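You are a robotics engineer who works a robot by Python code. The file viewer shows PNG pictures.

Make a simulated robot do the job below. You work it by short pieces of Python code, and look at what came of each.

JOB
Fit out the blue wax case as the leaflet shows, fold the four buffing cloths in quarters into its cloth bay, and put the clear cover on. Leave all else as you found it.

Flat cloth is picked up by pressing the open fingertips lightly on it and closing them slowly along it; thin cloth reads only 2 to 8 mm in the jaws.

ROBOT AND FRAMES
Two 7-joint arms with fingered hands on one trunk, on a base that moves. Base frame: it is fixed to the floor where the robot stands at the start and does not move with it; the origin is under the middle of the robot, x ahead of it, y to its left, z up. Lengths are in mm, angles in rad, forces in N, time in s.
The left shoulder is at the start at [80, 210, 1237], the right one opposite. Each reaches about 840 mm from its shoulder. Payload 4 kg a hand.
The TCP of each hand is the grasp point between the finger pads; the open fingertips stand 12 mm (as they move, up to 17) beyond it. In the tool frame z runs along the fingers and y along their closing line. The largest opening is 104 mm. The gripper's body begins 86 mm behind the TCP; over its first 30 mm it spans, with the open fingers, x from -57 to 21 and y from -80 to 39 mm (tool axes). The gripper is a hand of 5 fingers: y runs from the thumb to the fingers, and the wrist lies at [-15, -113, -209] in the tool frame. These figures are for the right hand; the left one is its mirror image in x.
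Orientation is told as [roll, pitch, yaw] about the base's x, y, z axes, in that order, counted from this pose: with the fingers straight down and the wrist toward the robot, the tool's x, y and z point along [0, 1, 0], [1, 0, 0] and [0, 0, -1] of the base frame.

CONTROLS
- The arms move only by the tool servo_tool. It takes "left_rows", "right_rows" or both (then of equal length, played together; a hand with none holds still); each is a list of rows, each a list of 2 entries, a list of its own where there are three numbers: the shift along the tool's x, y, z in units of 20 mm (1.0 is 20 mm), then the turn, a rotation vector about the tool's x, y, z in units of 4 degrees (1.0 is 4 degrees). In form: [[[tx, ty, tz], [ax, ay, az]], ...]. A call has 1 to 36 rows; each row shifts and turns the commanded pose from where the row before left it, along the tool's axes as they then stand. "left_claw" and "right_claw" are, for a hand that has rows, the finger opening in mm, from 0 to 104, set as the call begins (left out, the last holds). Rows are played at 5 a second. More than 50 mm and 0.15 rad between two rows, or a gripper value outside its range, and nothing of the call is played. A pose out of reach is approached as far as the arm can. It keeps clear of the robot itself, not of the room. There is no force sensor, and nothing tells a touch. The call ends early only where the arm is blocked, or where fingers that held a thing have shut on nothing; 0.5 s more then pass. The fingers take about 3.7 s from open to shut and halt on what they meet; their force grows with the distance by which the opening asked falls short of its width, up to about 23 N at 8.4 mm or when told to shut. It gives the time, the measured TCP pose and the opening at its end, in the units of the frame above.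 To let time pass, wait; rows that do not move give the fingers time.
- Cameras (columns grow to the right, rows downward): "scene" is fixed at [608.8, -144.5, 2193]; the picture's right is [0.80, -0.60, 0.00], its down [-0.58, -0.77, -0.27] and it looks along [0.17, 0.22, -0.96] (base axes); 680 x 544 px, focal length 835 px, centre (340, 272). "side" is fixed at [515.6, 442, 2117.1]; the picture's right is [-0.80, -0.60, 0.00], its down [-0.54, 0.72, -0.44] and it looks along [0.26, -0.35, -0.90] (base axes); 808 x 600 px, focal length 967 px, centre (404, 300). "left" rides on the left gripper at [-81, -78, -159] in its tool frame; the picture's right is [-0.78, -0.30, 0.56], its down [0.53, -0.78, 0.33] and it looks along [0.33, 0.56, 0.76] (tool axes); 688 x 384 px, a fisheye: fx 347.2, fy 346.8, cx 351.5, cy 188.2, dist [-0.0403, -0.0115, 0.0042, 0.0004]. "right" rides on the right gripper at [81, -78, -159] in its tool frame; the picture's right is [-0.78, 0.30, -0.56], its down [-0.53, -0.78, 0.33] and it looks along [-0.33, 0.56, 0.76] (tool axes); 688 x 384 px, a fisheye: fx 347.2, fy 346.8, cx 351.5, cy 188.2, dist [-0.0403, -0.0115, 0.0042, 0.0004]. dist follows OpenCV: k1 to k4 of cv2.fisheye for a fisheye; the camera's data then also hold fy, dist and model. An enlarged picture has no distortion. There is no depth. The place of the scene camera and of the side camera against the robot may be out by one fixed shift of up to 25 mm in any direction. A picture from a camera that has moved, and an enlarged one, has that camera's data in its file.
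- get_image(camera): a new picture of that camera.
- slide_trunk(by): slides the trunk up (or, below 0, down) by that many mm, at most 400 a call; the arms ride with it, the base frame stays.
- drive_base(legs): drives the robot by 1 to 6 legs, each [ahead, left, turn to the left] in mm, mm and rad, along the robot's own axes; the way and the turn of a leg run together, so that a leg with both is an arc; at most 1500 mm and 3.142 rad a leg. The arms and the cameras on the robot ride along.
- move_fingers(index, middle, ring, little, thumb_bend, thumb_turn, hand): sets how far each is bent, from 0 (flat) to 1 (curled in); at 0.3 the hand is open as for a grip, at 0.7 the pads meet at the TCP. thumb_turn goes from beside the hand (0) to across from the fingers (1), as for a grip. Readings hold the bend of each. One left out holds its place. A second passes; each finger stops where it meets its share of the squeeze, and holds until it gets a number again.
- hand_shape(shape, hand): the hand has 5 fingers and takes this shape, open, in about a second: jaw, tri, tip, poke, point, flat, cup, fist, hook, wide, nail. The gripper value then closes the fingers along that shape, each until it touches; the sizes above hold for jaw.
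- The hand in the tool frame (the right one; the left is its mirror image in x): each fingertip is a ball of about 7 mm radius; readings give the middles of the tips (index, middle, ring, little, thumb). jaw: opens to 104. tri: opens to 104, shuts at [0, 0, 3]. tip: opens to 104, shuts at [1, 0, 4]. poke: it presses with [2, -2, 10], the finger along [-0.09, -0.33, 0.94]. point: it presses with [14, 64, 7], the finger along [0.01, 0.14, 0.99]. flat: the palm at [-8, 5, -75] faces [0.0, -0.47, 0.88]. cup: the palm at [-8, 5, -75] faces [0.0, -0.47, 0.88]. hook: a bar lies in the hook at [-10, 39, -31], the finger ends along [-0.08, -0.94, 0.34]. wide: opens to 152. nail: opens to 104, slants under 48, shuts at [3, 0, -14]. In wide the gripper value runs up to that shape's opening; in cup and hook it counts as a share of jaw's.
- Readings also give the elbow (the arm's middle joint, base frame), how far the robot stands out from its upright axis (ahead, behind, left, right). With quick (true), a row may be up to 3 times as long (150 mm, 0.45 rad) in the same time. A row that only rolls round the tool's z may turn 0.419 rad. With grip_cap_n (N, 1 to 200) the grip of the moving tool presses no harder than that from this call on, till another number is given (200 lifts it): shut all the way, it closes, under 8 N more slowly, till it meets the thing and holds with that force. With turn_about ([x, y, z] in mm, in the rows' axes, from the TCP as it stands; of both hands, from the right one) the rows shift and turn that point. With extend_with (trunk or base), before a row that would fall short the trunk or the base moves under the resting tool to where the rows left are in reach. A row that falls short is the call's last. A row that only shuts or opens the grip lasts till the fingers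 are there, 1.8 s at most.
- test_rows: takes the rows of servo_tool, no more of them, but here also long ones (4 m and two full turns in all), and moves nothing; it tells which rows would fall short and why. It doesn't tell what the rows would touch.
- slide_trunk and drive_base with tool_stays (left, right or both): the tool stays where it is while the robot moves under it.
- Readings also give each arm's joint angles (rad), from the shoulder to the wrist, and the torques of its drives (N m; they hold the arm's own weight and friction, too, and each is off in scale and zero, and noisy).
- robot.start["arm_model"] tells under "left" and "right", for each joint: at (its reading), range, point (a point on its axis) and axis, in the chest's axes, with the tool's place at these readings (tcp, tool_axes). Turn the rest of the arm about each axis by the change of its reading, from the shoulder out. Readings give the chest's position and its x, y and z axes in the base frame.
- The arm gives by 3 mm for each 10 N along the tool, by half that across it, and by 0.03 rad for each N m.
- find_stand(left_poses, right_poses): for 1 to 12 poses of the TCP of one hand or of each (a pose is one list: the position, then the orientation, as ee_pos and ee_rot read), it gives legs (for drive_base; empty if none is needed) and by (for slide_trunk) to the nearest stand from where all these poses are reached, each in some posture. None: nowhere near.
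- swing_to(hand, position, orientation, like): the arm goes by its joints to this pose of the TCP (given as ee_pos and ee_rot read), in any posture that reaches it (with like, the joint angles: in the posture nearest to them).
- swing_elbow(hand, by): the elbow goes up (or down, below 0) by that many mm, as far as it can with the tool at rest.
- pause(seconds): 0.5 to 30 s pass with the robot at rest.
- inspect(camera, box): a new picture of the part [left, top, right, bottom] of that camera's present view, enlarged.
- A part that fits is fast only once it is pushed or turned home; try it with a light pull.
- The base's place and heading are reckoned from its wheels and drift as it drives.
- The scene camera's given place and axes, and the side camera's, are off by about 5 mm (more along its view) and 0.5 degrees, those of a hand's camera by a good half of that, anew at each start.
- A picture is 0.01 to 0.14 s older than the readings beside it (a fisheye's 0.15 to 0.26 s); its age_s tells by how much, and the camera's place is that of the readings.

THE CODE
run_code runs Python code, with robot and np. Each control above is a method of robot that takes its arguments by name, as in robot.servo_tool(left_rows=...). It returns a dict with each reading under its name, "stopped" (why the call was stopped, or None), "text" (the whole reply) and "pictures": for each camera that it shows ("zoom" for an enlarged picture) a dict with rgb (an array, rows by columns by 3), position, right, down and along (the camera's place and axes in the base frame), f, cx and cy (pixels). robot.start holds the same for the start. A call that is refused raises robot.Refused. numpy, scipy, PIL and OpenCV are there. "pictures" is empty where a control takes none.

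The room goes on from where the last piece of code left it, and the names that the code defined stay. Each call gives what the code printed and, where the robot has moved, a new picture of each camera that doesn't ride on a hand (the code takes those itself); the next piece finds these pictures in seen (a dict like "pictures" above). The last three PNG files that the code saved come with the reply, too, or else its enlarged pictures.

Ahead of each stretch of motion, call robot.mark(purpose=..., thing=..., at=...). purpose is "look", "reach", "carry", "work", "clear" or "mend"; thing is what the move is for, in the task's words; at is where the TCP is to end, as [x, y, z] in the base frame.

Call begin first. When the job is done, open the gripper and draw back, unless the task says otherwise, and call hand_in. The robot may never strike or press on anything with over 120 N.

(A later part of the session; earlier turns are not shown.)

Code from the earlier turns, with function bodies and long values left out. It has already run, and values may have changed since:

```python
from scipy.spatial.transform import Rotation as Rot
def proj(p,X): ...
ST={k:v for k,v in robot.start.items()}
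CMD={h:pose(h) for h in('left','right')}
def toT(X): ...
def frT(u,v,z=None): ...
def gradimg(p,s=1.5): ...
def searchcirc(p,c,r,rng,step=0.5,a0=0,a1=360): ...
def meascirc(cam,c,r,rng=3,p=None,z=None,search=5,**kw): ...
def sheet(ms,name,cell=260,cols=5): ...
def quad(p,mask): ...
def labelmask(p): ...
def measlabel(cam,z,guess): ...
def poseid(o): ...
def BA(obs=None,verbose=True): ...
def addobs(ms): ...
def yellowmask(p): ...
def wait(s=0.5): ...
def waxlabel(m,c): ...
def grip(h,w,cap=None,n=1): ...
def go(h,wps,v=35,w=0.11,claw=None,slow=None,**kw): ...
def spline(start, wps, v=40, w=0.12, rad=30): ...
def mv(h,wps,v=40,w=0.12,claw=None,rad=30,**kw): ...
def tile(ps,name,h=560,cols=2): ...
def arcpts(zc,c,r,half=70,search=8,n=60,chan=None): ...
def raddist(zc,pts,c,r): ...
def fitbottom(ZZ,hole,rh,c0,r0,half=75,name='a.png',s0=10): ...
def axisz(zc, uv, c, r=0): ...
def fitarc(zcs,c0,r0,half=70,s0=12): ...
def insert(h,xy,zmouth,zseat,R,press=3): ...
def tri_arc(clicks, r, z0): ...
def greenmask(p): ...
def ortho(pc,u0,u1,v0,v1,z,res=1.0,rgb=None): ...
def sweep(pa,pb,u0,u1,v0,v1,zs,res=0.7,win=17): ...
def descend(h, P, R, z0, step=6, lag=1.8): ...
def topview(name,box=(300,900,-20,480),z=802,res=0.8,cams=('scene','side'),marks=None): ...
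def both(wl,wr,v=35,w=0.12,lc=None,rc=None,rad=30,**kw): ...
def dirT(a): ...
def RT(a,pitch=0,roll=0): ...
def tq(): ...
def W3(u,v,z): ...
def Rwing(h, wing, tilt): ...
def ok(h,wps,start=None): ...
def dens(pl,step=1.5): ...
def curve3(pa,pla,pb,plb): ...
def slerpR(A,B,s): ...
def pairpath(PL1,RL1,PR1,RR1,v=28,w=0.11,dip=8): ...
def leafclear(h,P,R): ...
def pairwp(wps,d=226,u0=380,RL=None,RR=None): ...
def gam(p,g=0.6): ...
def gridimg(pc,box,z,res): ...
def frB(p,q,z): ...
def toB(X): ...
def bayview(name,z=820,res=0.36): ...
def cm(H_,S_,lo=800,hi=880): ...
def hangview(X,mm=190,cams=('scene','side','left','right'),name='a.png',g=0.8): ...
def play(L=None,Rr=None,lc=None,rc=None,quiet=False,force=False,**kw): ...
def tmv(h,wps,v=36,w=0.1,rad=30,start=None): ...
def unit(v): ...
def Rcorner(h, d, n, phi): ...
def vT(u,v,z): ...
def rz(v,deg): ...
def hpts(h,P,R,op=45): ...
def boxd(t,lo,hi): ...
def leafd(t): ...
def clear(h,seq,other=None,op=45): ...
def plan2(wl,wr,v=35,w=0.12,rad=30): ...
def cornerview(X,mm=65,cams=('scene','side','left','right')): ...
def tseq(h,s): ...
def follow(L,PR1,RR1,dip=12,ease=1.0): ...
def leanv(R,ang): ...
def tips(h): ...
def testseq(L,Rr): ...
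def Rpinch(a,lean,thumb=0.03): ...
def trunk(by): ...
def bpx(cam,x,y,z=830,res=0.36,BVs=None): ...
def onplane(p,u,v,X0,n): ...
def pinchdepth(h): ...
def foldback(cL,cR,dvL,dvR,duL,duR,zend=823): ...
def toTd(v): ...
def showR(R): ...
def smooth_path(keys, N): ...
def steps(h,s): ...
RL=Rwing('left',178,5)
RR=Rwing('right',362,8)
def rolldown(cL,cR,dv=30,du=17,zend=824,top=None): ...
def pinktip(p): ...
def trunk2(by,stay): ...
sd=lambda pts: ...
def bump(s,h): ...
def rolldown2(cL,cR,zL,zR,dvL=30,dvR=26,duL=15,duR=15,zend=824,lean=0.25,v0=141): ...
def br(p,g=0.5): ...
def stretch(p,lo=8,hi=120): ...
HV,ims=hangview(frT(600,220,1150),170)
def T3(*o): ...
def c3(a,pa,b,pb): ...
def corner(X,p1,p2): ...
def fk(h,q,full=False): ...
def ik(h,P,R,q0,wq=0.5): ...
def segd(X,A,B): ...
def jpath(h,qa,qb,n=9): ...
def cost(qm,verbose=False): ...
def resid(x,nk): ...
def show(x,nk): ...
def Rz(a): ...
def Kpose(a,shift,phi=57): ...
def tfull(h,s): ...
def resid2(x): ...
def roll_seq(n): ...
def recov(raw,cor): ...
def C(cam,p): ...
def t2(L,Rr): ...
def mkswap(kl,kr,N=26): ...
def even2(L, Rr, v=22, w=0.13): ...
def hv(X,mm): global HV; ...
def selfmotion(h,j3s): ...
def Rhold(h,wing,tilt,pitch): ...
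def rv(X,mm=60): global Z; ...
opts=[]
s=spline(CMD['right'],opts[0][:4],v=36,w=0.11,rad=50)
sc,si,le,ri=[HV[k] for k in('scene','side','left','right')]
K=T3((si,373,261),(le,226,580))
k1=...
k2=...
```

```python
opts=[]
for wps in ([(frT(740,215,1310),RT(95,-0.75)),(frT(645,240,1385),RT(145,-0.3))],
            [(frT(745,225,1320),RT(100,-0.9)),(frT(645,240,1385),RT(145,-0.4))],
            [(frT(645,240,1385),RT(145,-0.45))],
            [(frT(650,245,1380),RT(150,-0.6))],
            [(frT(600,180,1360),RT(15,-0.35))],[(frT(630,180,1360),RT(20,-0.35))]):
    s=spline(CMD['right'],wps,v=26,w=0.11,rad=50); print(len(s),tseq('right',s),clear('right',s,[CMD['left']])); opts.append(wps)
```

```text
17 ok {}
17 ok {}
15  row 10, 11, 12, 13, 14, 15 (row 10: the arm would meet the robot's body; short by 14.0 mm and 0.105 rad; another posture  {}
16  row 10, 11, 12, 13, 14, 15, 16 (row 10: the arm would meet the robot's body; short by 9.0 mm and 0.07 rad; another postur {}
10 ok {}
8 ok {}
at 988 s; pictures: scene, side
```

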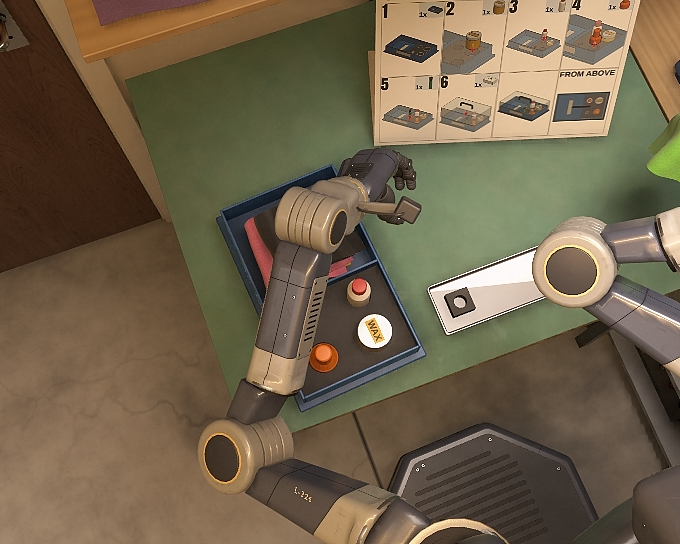

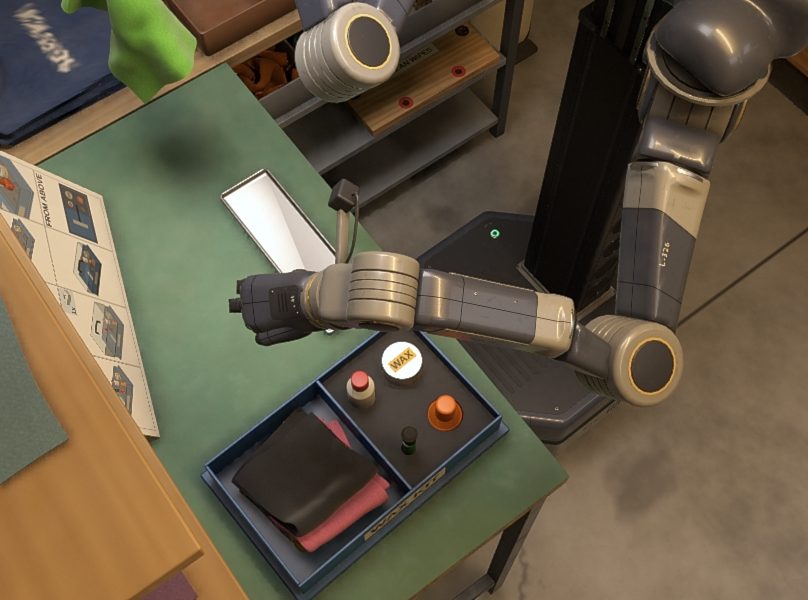

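```python
print(toT(CMD['left'][0]),ST['left_joint angles'])
Kp=frT(601,182,1118); RK=Rcorner('left',W3(0,0.1,1),W3(*dirT(55),-0.1),52); PK=Kp+W3(0,2,22); preK=PK-115*RK[:,2]
L,Rr=plan2([(preK,RK)],opts[0],v=24,w=0.11,rad=50)
PR1,RR1=Rr[-1]; print(toT(preK),showR(RK))
swL=smooth_path([(0,PK,RK),(0.3,frT(560,190,1115),slerpR(RK,RT(68,-0.65),0.3)),(0.65,frT(490,200,1150),RT(68,-0.65)),(1,frT(420,225,1195),RT(55,-0.05))],14)
swR=smooth_path([(0,PR1,RR1),(0.3,frT(690,215,1250),RT(130,-0.3)),(0.6,frT(680,195,1100),RT(115,-0.25)),(1,frT(565,175,985),RT(110,-0.2))],14)
print(t2(L+[(PK,RK)]+swL+[(frT(366,156,1098),RL),(frT(366,306,936),RL)],Rr+[Rr[-1]]+swR+[(frT(606,156,1098),RR),(frT(606,306,936),RR)]))
```

```text
[ 330.  215. 1090.] [0.574, 1.168, -0.995, 1.461, 1.346, -1.337, 0.272]
18 rows True L {'table': 67, 'tray': 66, 'case': 15, 'parts': -4} R {}
[ 526.59  228.43 1064.4 ] [[0.51, -0.43, -0.75], [0.57, 0.82, -0.08], [0.65, -0.39, 0.66]]
['left hand would fall short: row 28 (row 28: the arm would meet the other arm; short by 6.0 mm and 0.07 rad; another posture of the arm reach']
at 988 s; pictures: scene, side
```

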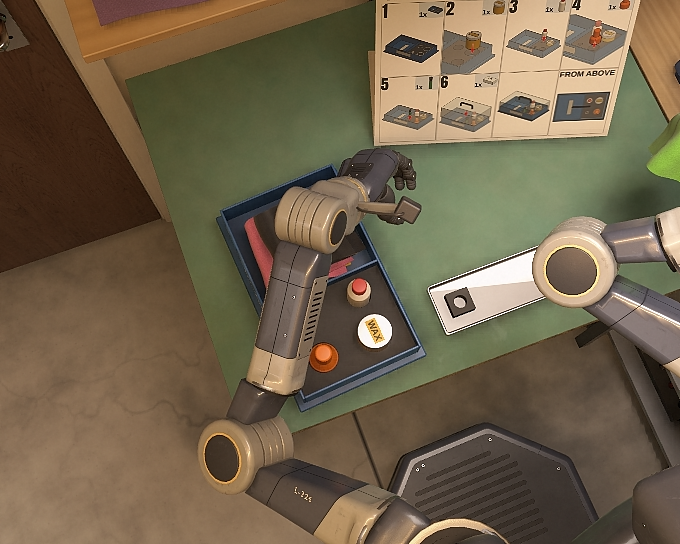

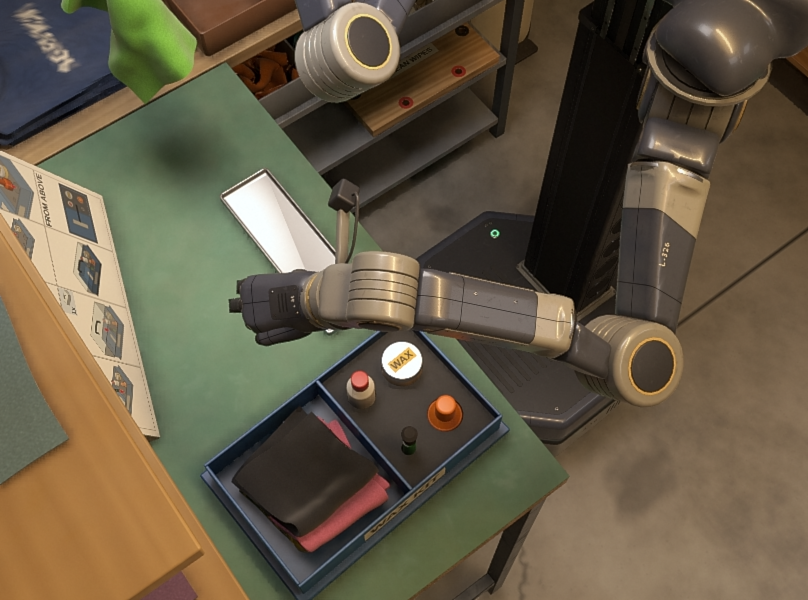

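```python
Rst=Rcorner('left',W3(0,0.1,1),W3(*dirT(62),-0.1),72)
L,Rr=plan2([(frT(500,205,1095),Rst)],opts[0],v=24,w=0.11,rad=50)
robot.mark(purpose="reach",thing="corner of the green buffing cloth",at=[float(x) for x in PK])
play(L,Rr); wait(3)
print(ST['left_joint angles'],ST['right_joint angles'],toT(ST['right_elbow']))
Z=cornerview(frT(601,182,1140),90)
```

```text
17 rows True L {'case': 100, 'parts': 58} R {}
t 993.6 stopped: None
  left [1070.2   71.6 1095.1] [-1.932, 0.089, 0.792] grip 34.6
  right [1217.7   67.9 1383.9] [0.005, -0.302, 2.243] grip 0.0
[0.082, 0.637, -0.583, 1.004, 2.185, -1.016, 0.127] [0.459, 1.733, 0.002, 0.871, 1.082, -2.012, -0.592] [ 734.17   30.03 1284.  ]
at 997 s; pictures: scene, side, a.png, b.png
```

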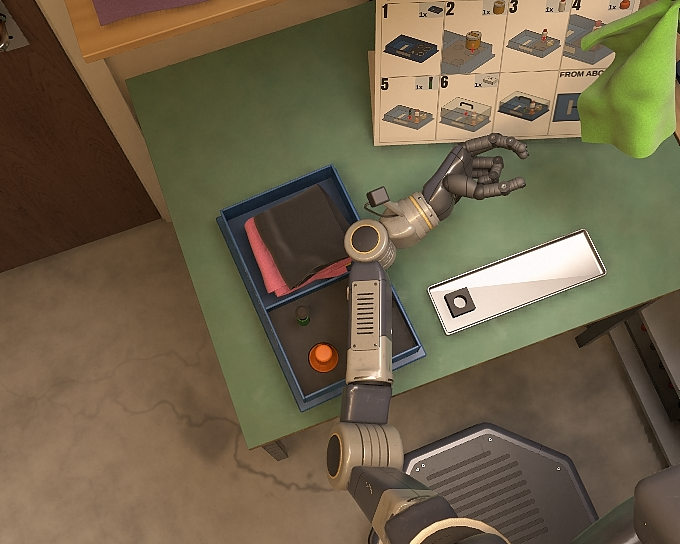

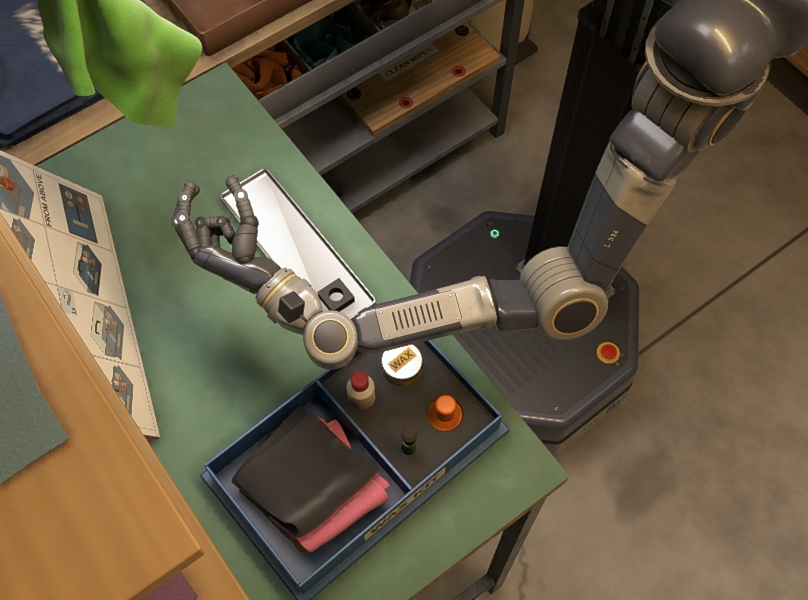

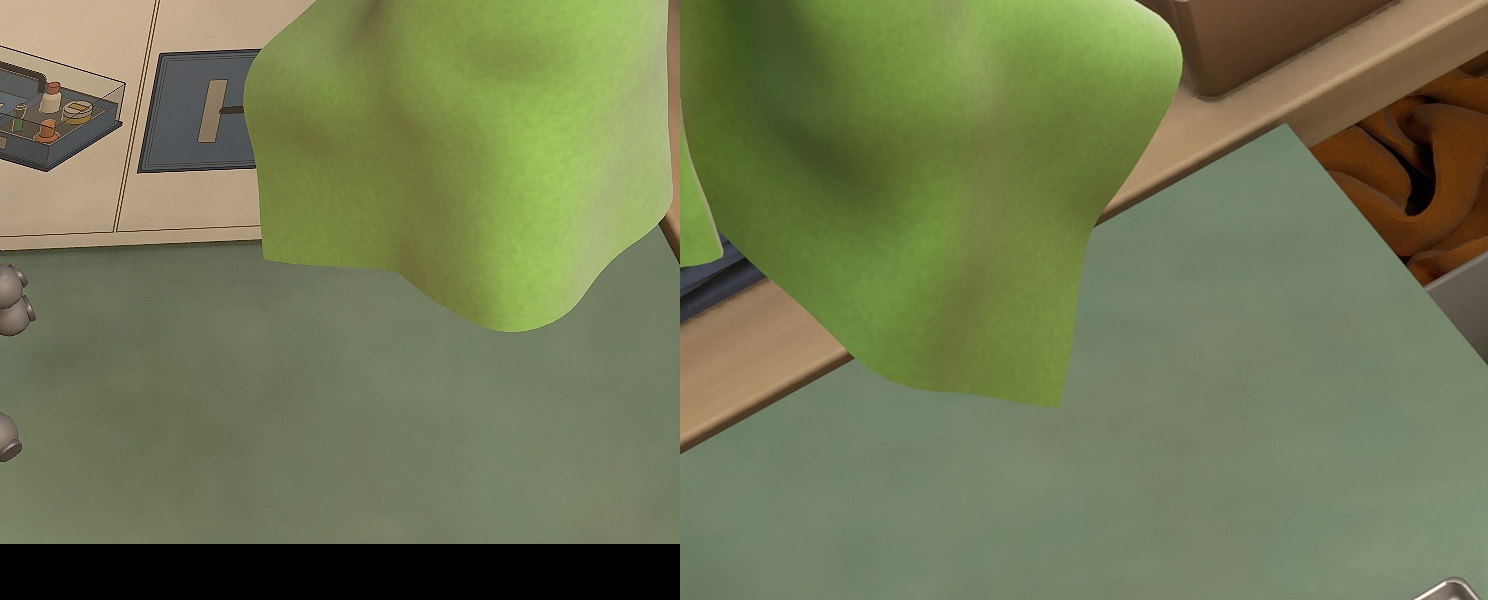

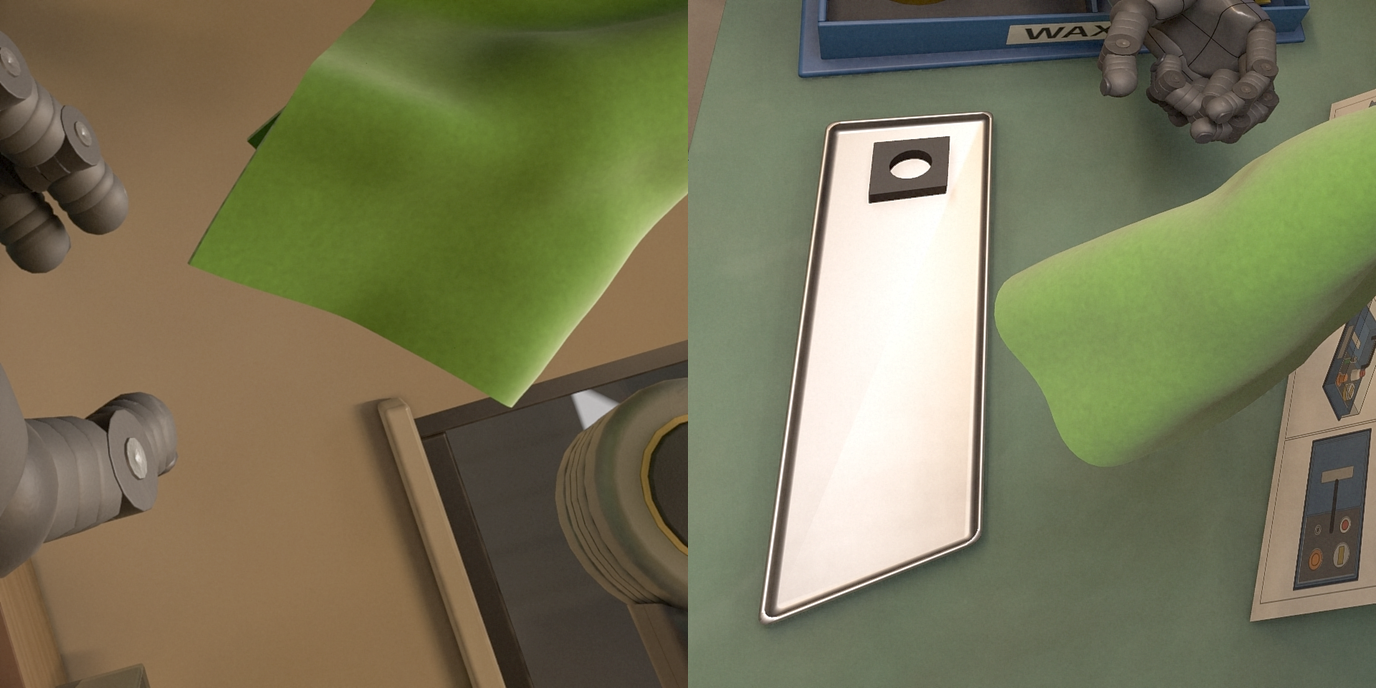

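```python
sc,si,le=Z['scene'],Z['side'],Z['left']
K=T3((sc,263,259),(si,381,408),(le,189,263))
k1=c3(sc,[(261,230),(258,195),(255,160),(247,125)],le,[(189,263),(215,220),(245,168),(275,120),(300,85),(315,62),(345,35)])
c3(sc,[(261,230),(258,195),(255,160),(247,125)],si,[(381,408),(340,402),(300,394),(250,390),(215,381),(175,358),(130,315)])
k2=c3(sc,[(295,263),(330,266),(365,268),(395,272),(430,297)],le,[(189,263),(240,281),(300,302),(345,317),(400,345),(460,378),(512,407)])
c3(sc,[(295,263),(330,266),(365,268),(395,272),(430,297)],si,[(381,408),(388,370),(396,320),(403,270),(412,230),(440,185),(475,125),(500,70)])
dK,nK=corner(K,k1[1],k2[1])
```

```text
[ 592.6  203.2 1113.5] [0.7 1.5 0.9]
[([592.0, 211.0, 1121.0], np.float64(0.0)), ([592.0, 219.0, 1130.0], np.float64(0.1)), ([592.0, 227.0, 1139.0], np.float64(0.0)), ([590.0, 236.0, 1149.0], np.float64(0.1))]
[([591.0, 210.0, 1124.0], np.float64(0.1)), ([590.0, 218.0, 1134.0], np.float64(0.1)), ([590.0, 226.0, 1143.0], np.float64(0.1)), ([588.0, 234.0, 1153.0], np.float64(0.1))]
[([597.0, 196.0, 1123.0], np.float64(0.1)), ([602.0, 188.0, 1134.0], np.float64(0.0)), ([608.0, 181.0, 1142.0], np.float64(0.1)), ([611.0, 173.0, 1153.0], np.float64(0.0)), ([609.0, 157.0, 1170.0], np.float64(0.0))]
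[([595.0, 195.0, 1127.0], np.float64(0.1)), ([600.0, 187.0, 1137.0], np.float64(0.0)), ([605.0, 179.0, 1147.0], np.float64(0.1)), ([609.0, 172.0, 1157.0], np.float64(0.0)), ([626.0, 167.0, 1136.0], np.float64(0.0))]
d [0.22 0.08 0.97] n [ 0.94  0.26 -0.24] ang 82.0
at 997 s; pictures: none, as the robot has not moved
```

```python
dK,nK=corner(K,(591,222.5,1136),(604,184,1140))
for tw,phi in((28,52),(34,52),(28,58)):
    n_=Rot.from_rotvec(dK*np.radians(tw)).apply(nK); RK=Rcorner('left',dK,n_,phi); PK=K+23*dK-2*RK[:,2]
    s=spline(CMD['left'],[(PK-55*RK[:,2],RK),(PK,RK)],16,0.1,15); print(tw,phi,showR(RK),tseq('left',s),clear('left',s,[CMD['right']]))
wait(2)
Z=cornerview(K+15*dK,55)
for c in Z: print(c,proj(Z[c],K).round())
```

```text
d [0.18 0.06 0.98] n [ 0.94  0.3  -0.19] ang 78.0
28 52 [[0.29, -0.48, -0.83], [0.68, 0.71, -0.17], [0.67, -0.52, 0.54]] ok {'case': 89, 'parts': 54}
34 52 [[0.34, -0.43, -0.84], [0.61, 0.78, -0.16], [0.72, -0.45, 0.52]] ok {'case': 90, 'parts': 54}
28 58 [[0.22, -0.42, -0.88], [0.68, 0.71, -0.17], [0.69, -0.56, 0.45]] ok {'case': 101, 'parts': 59}
scene [317. 309.]
side [433. 351.]
left [245. 361.]
right [384. 308.]
at 999 s; pictures: scene, side, a.png, b.png
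```

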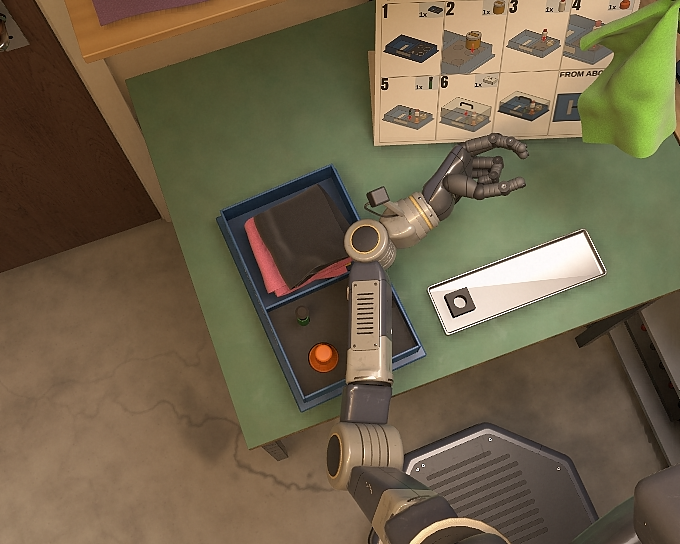

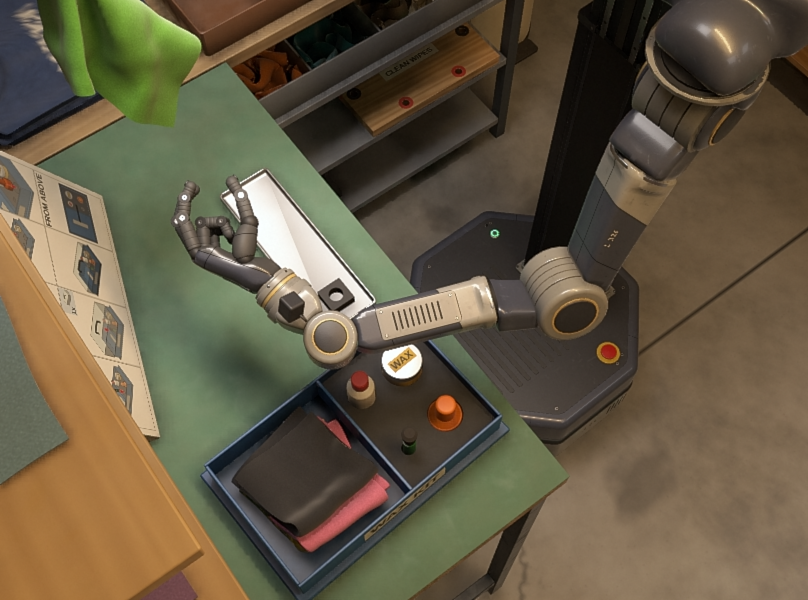

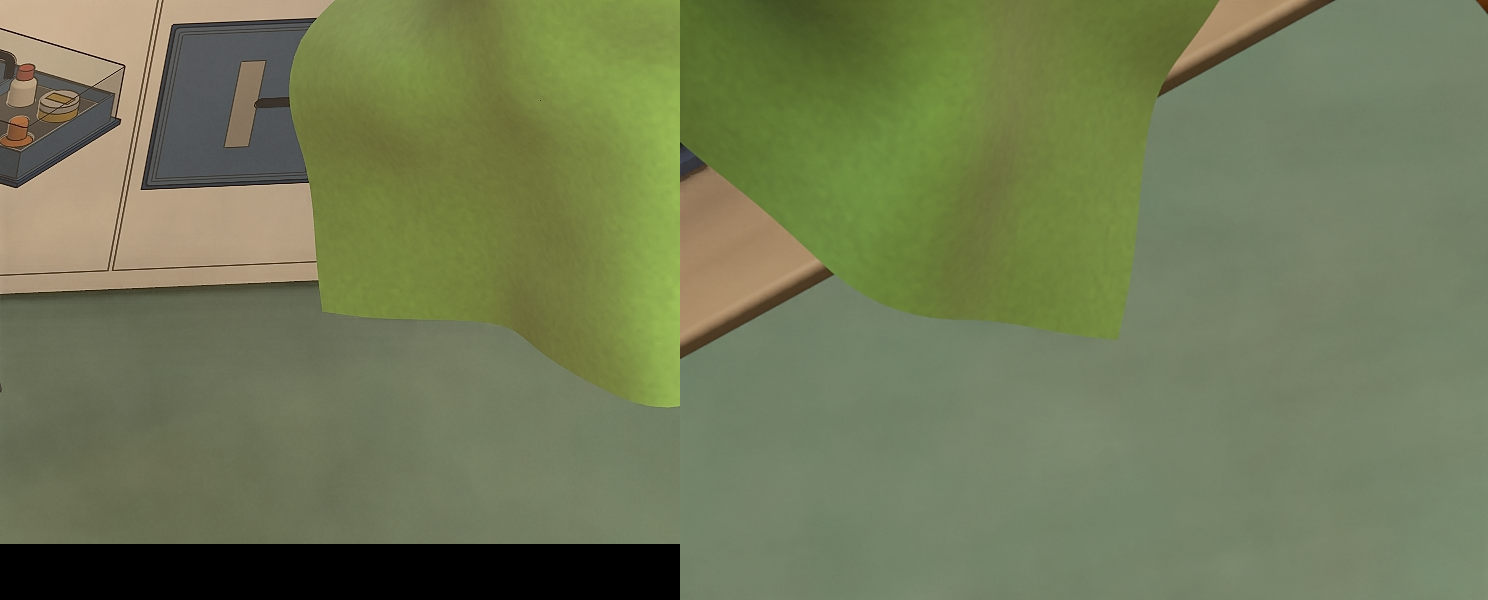

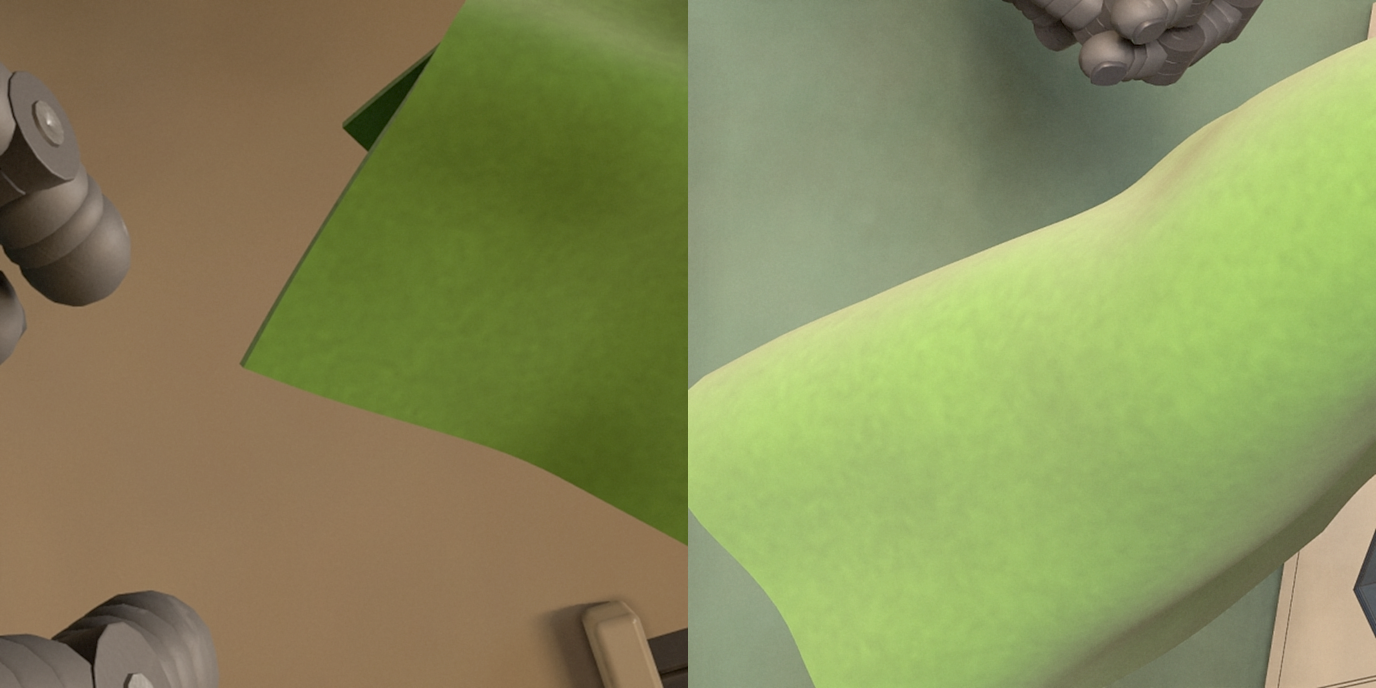

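```python
sc,si,le=Z['scene'],Z['side'],Z['left']
K=T3((sc,322,311),(si,439,339),(le,242,366))
n_=Rot.from_rotvec(dK*np.radians(28)).apply(nK); RK=Rcorner('left',dK,n_,52); PK=K+24*dK-2*RK[:,2]
robot.mark(purpose="reach",thing="corner of the green buffing cloth",at=[float(x) for x in PK])
mv('left',[(PK-55*RK[:,2],RK),(PK,RK)],v=15,w=0.1,rad=15)
Z=cornerview(PK,45); tips('left')
```

```text
[ 594.1  201.9 1113.3] [0.8 1.3 0.7]
t 1000.9 stopped: None
  left [1164.    43.5 1135.6] [-2.149, 0.168, 0.515] grip 34.6
left [ 598.56  205.1  1135.6 ] cmd z 1135.8 grip 34.6 [[616.1, 224.5, 1140.8], [620.0, 216.1, 1126.9], [583.3, 186.4, 1141.2]]
at 1001 s; pictures: scene, side, a.png, b.png
```

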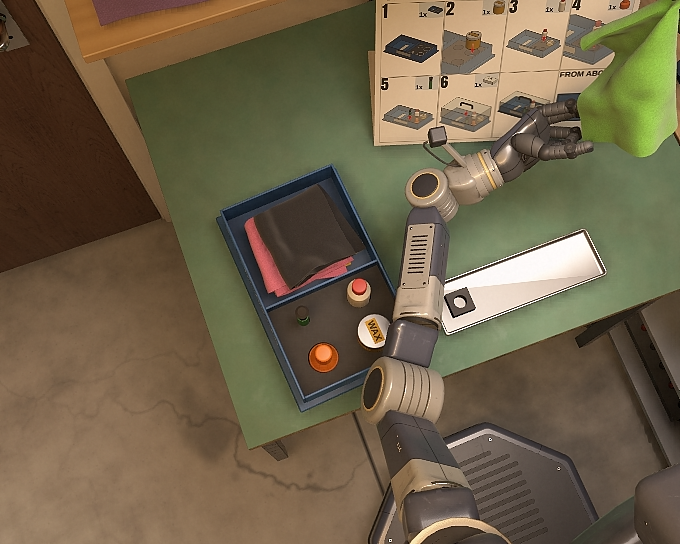

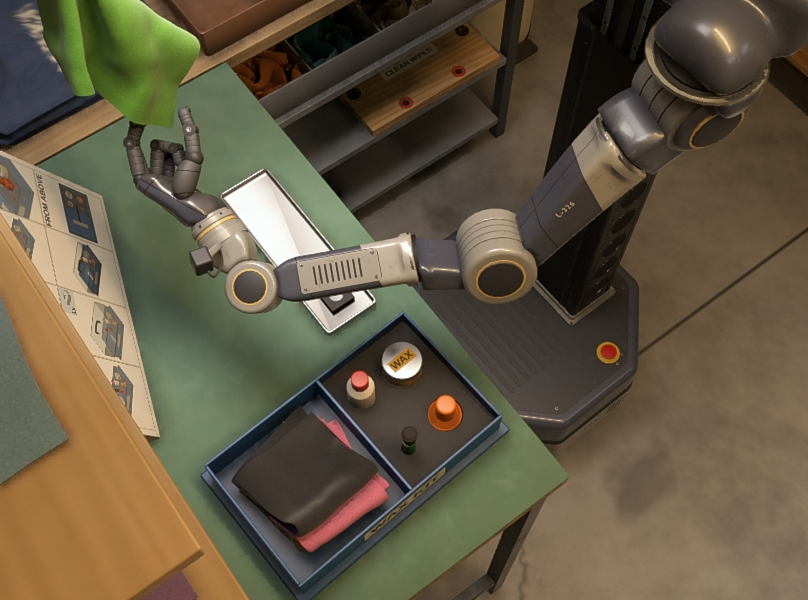

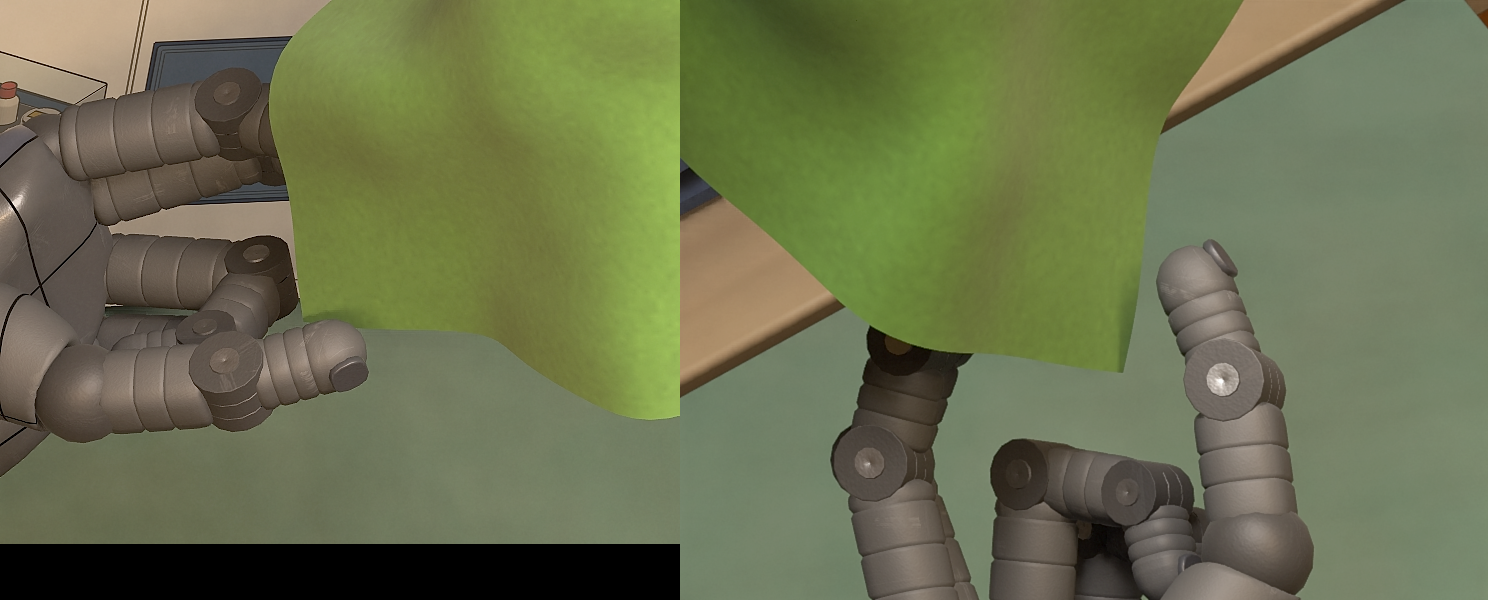

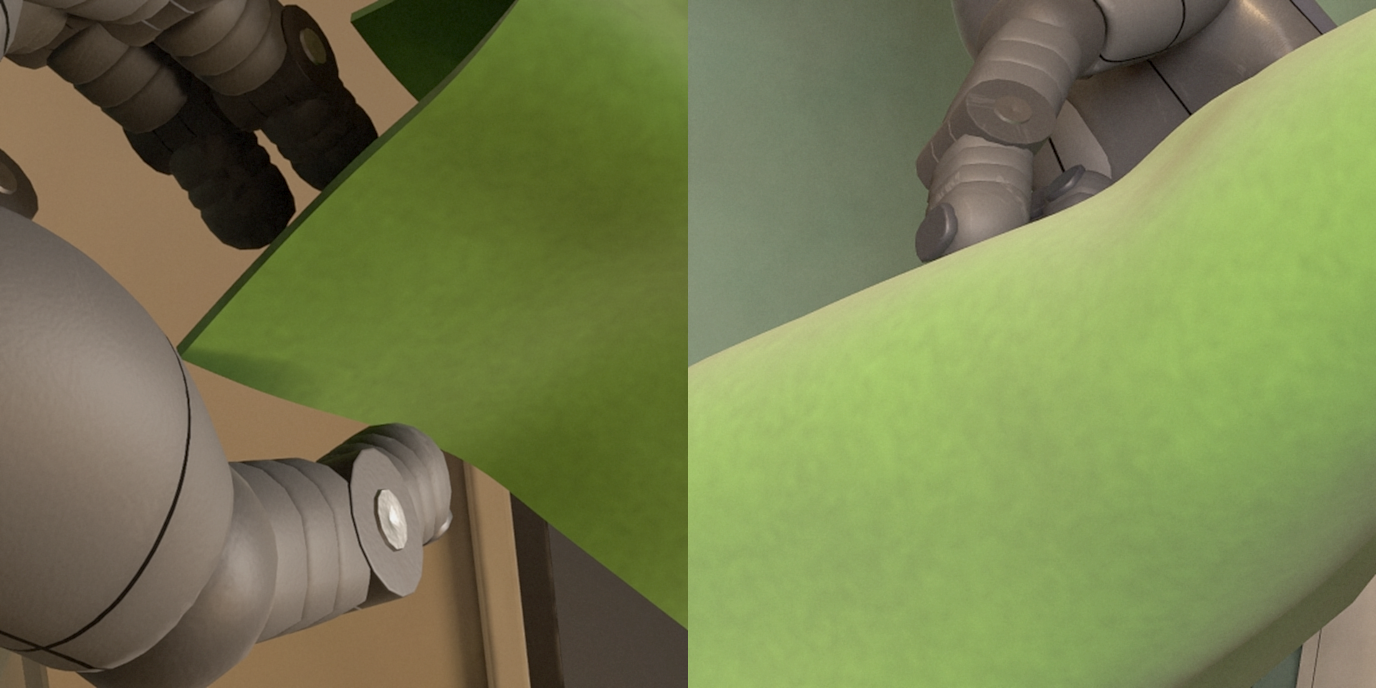

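```python
grip('left',0,cap=10,n=2)
Z=cornerview(PK,45); tips('left'); print(ST['left_joint angles'])
```

```text
t 1003.7 None grip 0.0 [[-9.5, 2.5, 3.8], [11.6, -0.1, 5.1], [24.7, -6.4, -62.9], [36.2, -7.2, -68.0], [1.5, -9.1, 4.2]]
left [ 598.44  205.48 1135.7 ] cmd z 1135.8 grip 0.0 [[599.9, 209.9, 1145.2], [605.2, 197.2, 1128.9], [595.5, 196.1, 1138.3]]
[-0.272, 0.89, -0.473, 0.595, 2.381, -1.138, 0.18]
at 1004 s; pictures: scene, side, a.png, b.png
```

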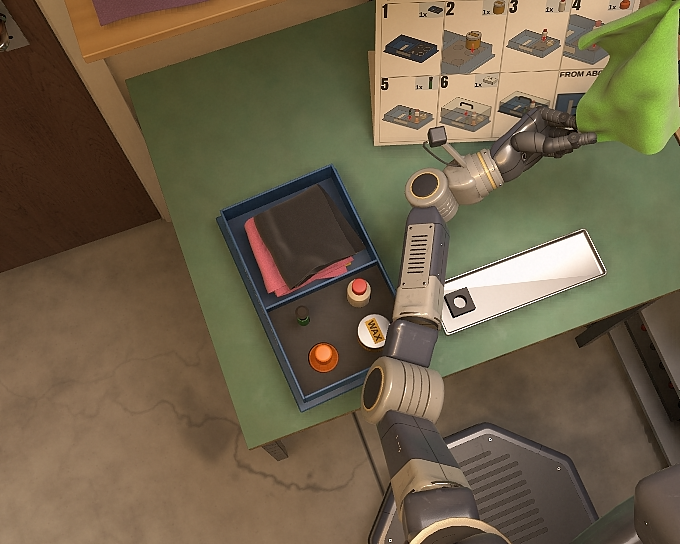

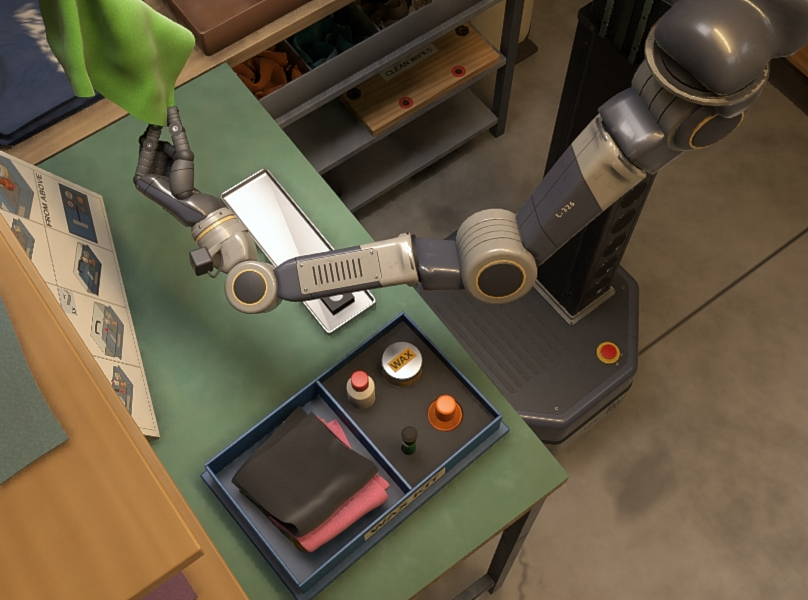

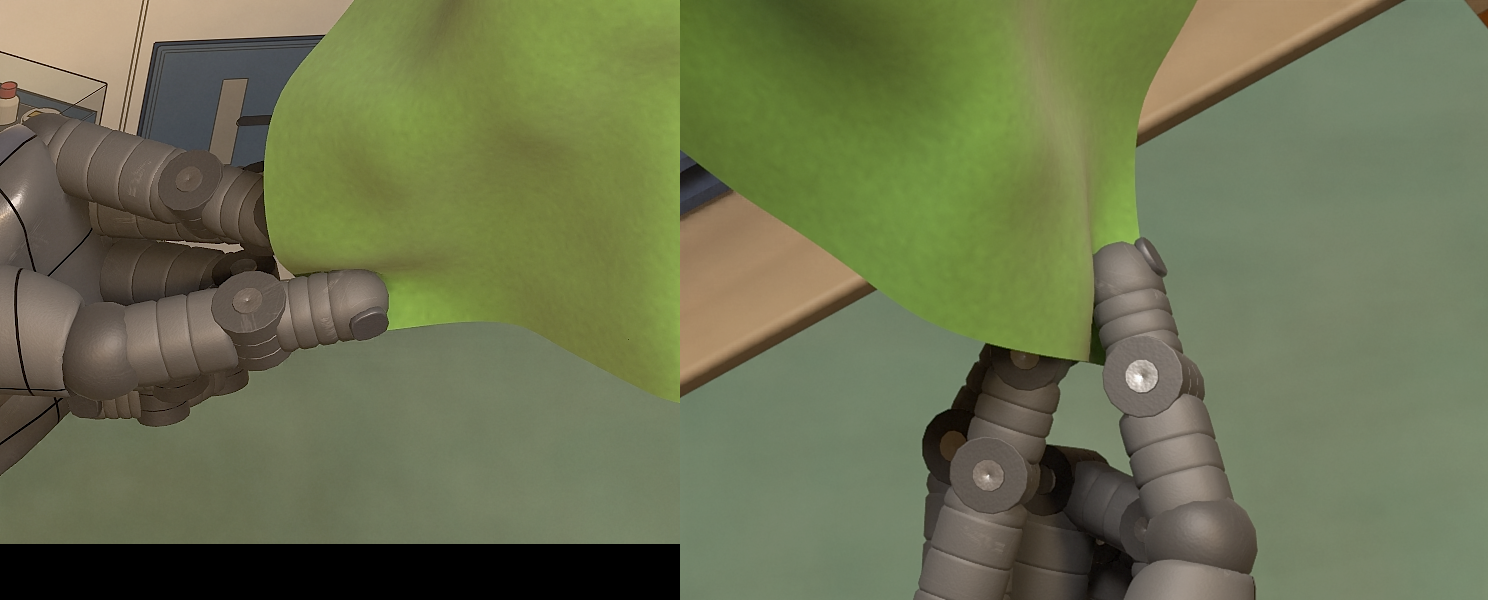

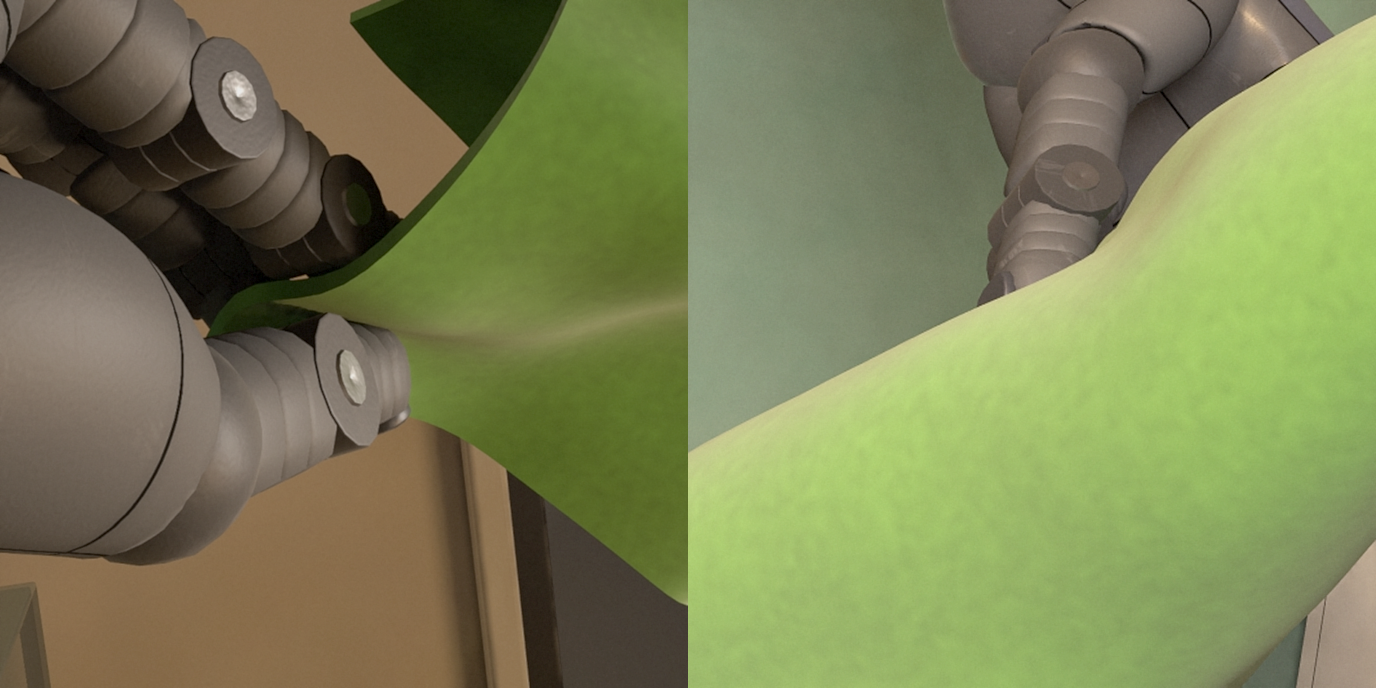

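```python
PR1,RR1=CMD['right']; good=[]
Rx=Rwing('right',20,35)
tail=[(frT(425,255,1165),Rhold('left',65,-72,27)),(frT(400,210,1150),slerpR(Rhold('left',65,-72,27),RL,0.5)),(frT(366,170,1098),RL),(frT(366,306,936),RL)]
tailR=[(frT(620,200,1000),Rwing('right',5,65)),(frT(560,200,1020),Rwing('right',5,35)),(frT(606,170,1098),RR),(frT(606,306,936),RR)]
for Rm in (Rwing('left',145,45),Rhold('left',150,40,20)):
    L,Rr,d=mkswap([(0.48,frT(520,215,1140),Rm),(1,frT(430,240,1200),Rwing('left',125,-45))],[(0.3,frT(700,220,1250),slerpR(RR1,Rx,0.5)),(0.6,frT(680,195,1090),Rx),(1,frT(545,200,995),Rx)],N=500)
    L,Rr=even2(L,Rr,v=26); dm=[round(np.linalg.norm(x[0]-y[0])) for x,y in zip(L,Rr)]
    print(len(L),dm[::3],dm[-1],clear('left',L,Rr),t2(L+tail,Rr+tailR)); good.append((L,Rr))
```

```text
24 [249, 213, 188, 173, 184, 204, 220, 234] 238 {'parts': 112, 'hand': 108} ['every row is in reach']
25 [250, 219, 196, 178, 175, 194, 213, 229, 238] 238 {'parts': 110, 'hand': 108} ['every row is in reach']
at 1004 s; pictures: scene, side
```

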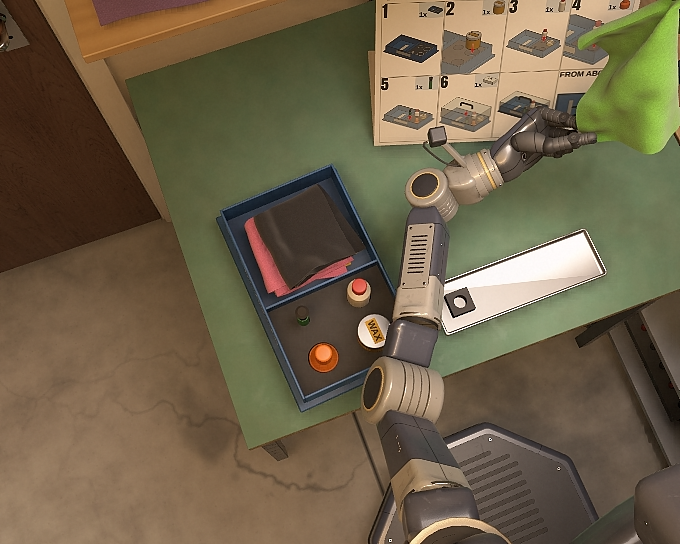

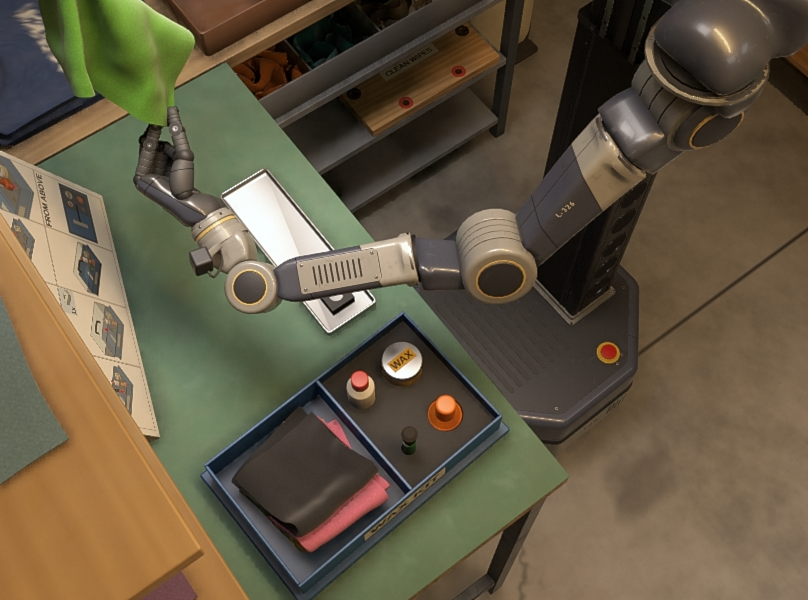

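```python
L,Rr,d=mkswap([(0.48,frT(520,215,1140),Rhold('left',145,45,-14)),(1,frT(430,240,1200),Rwing('left',125,-45))],[(0.3,frT(700,220,1250),slerpR(RR1,Rx,0.5)),(0.6,frT(680,195,1090),Rx),(1,frT(545,200,995),Rx)],N=500)
L,Rr=even2(L,Rr,v=24); print(len(L),clear('left',L,Rr),t2(L+tail,Rr+tailR))
robot.mark(purpose='work',thing='green buffing cloth: hang it by its corner',at=[float(x) for x in L[-1][0]])
play(L,Rr)
print(ST['left_joint angles'],ST['right_joint angles'],toT(ST['right_elbow']))
hv(frT(490,220,1040),190)
```

```text
25 {'parts': 112, 'shelf': 109, 'hand': 108} ['every row is in reach']
t 1009.6 stopped: None
  left [1012.7  124.9 1200.7] [0.78, 0.002, 0.321] grip 0.0
  right [1109.6   55.5  994. ] [0.614, 0.005, 1.632] grip 0.0
[0.155, 1.868, -1.492, 1.55, 0.953, -1.3, 0.248] [0.747, 0.653, -0.681, 1.536, 1.103, -1.463, 0.049] [ 730.52 -122.36 1009.  ]
at 1010 s; pictures: scene, side, a.png, b.png
```

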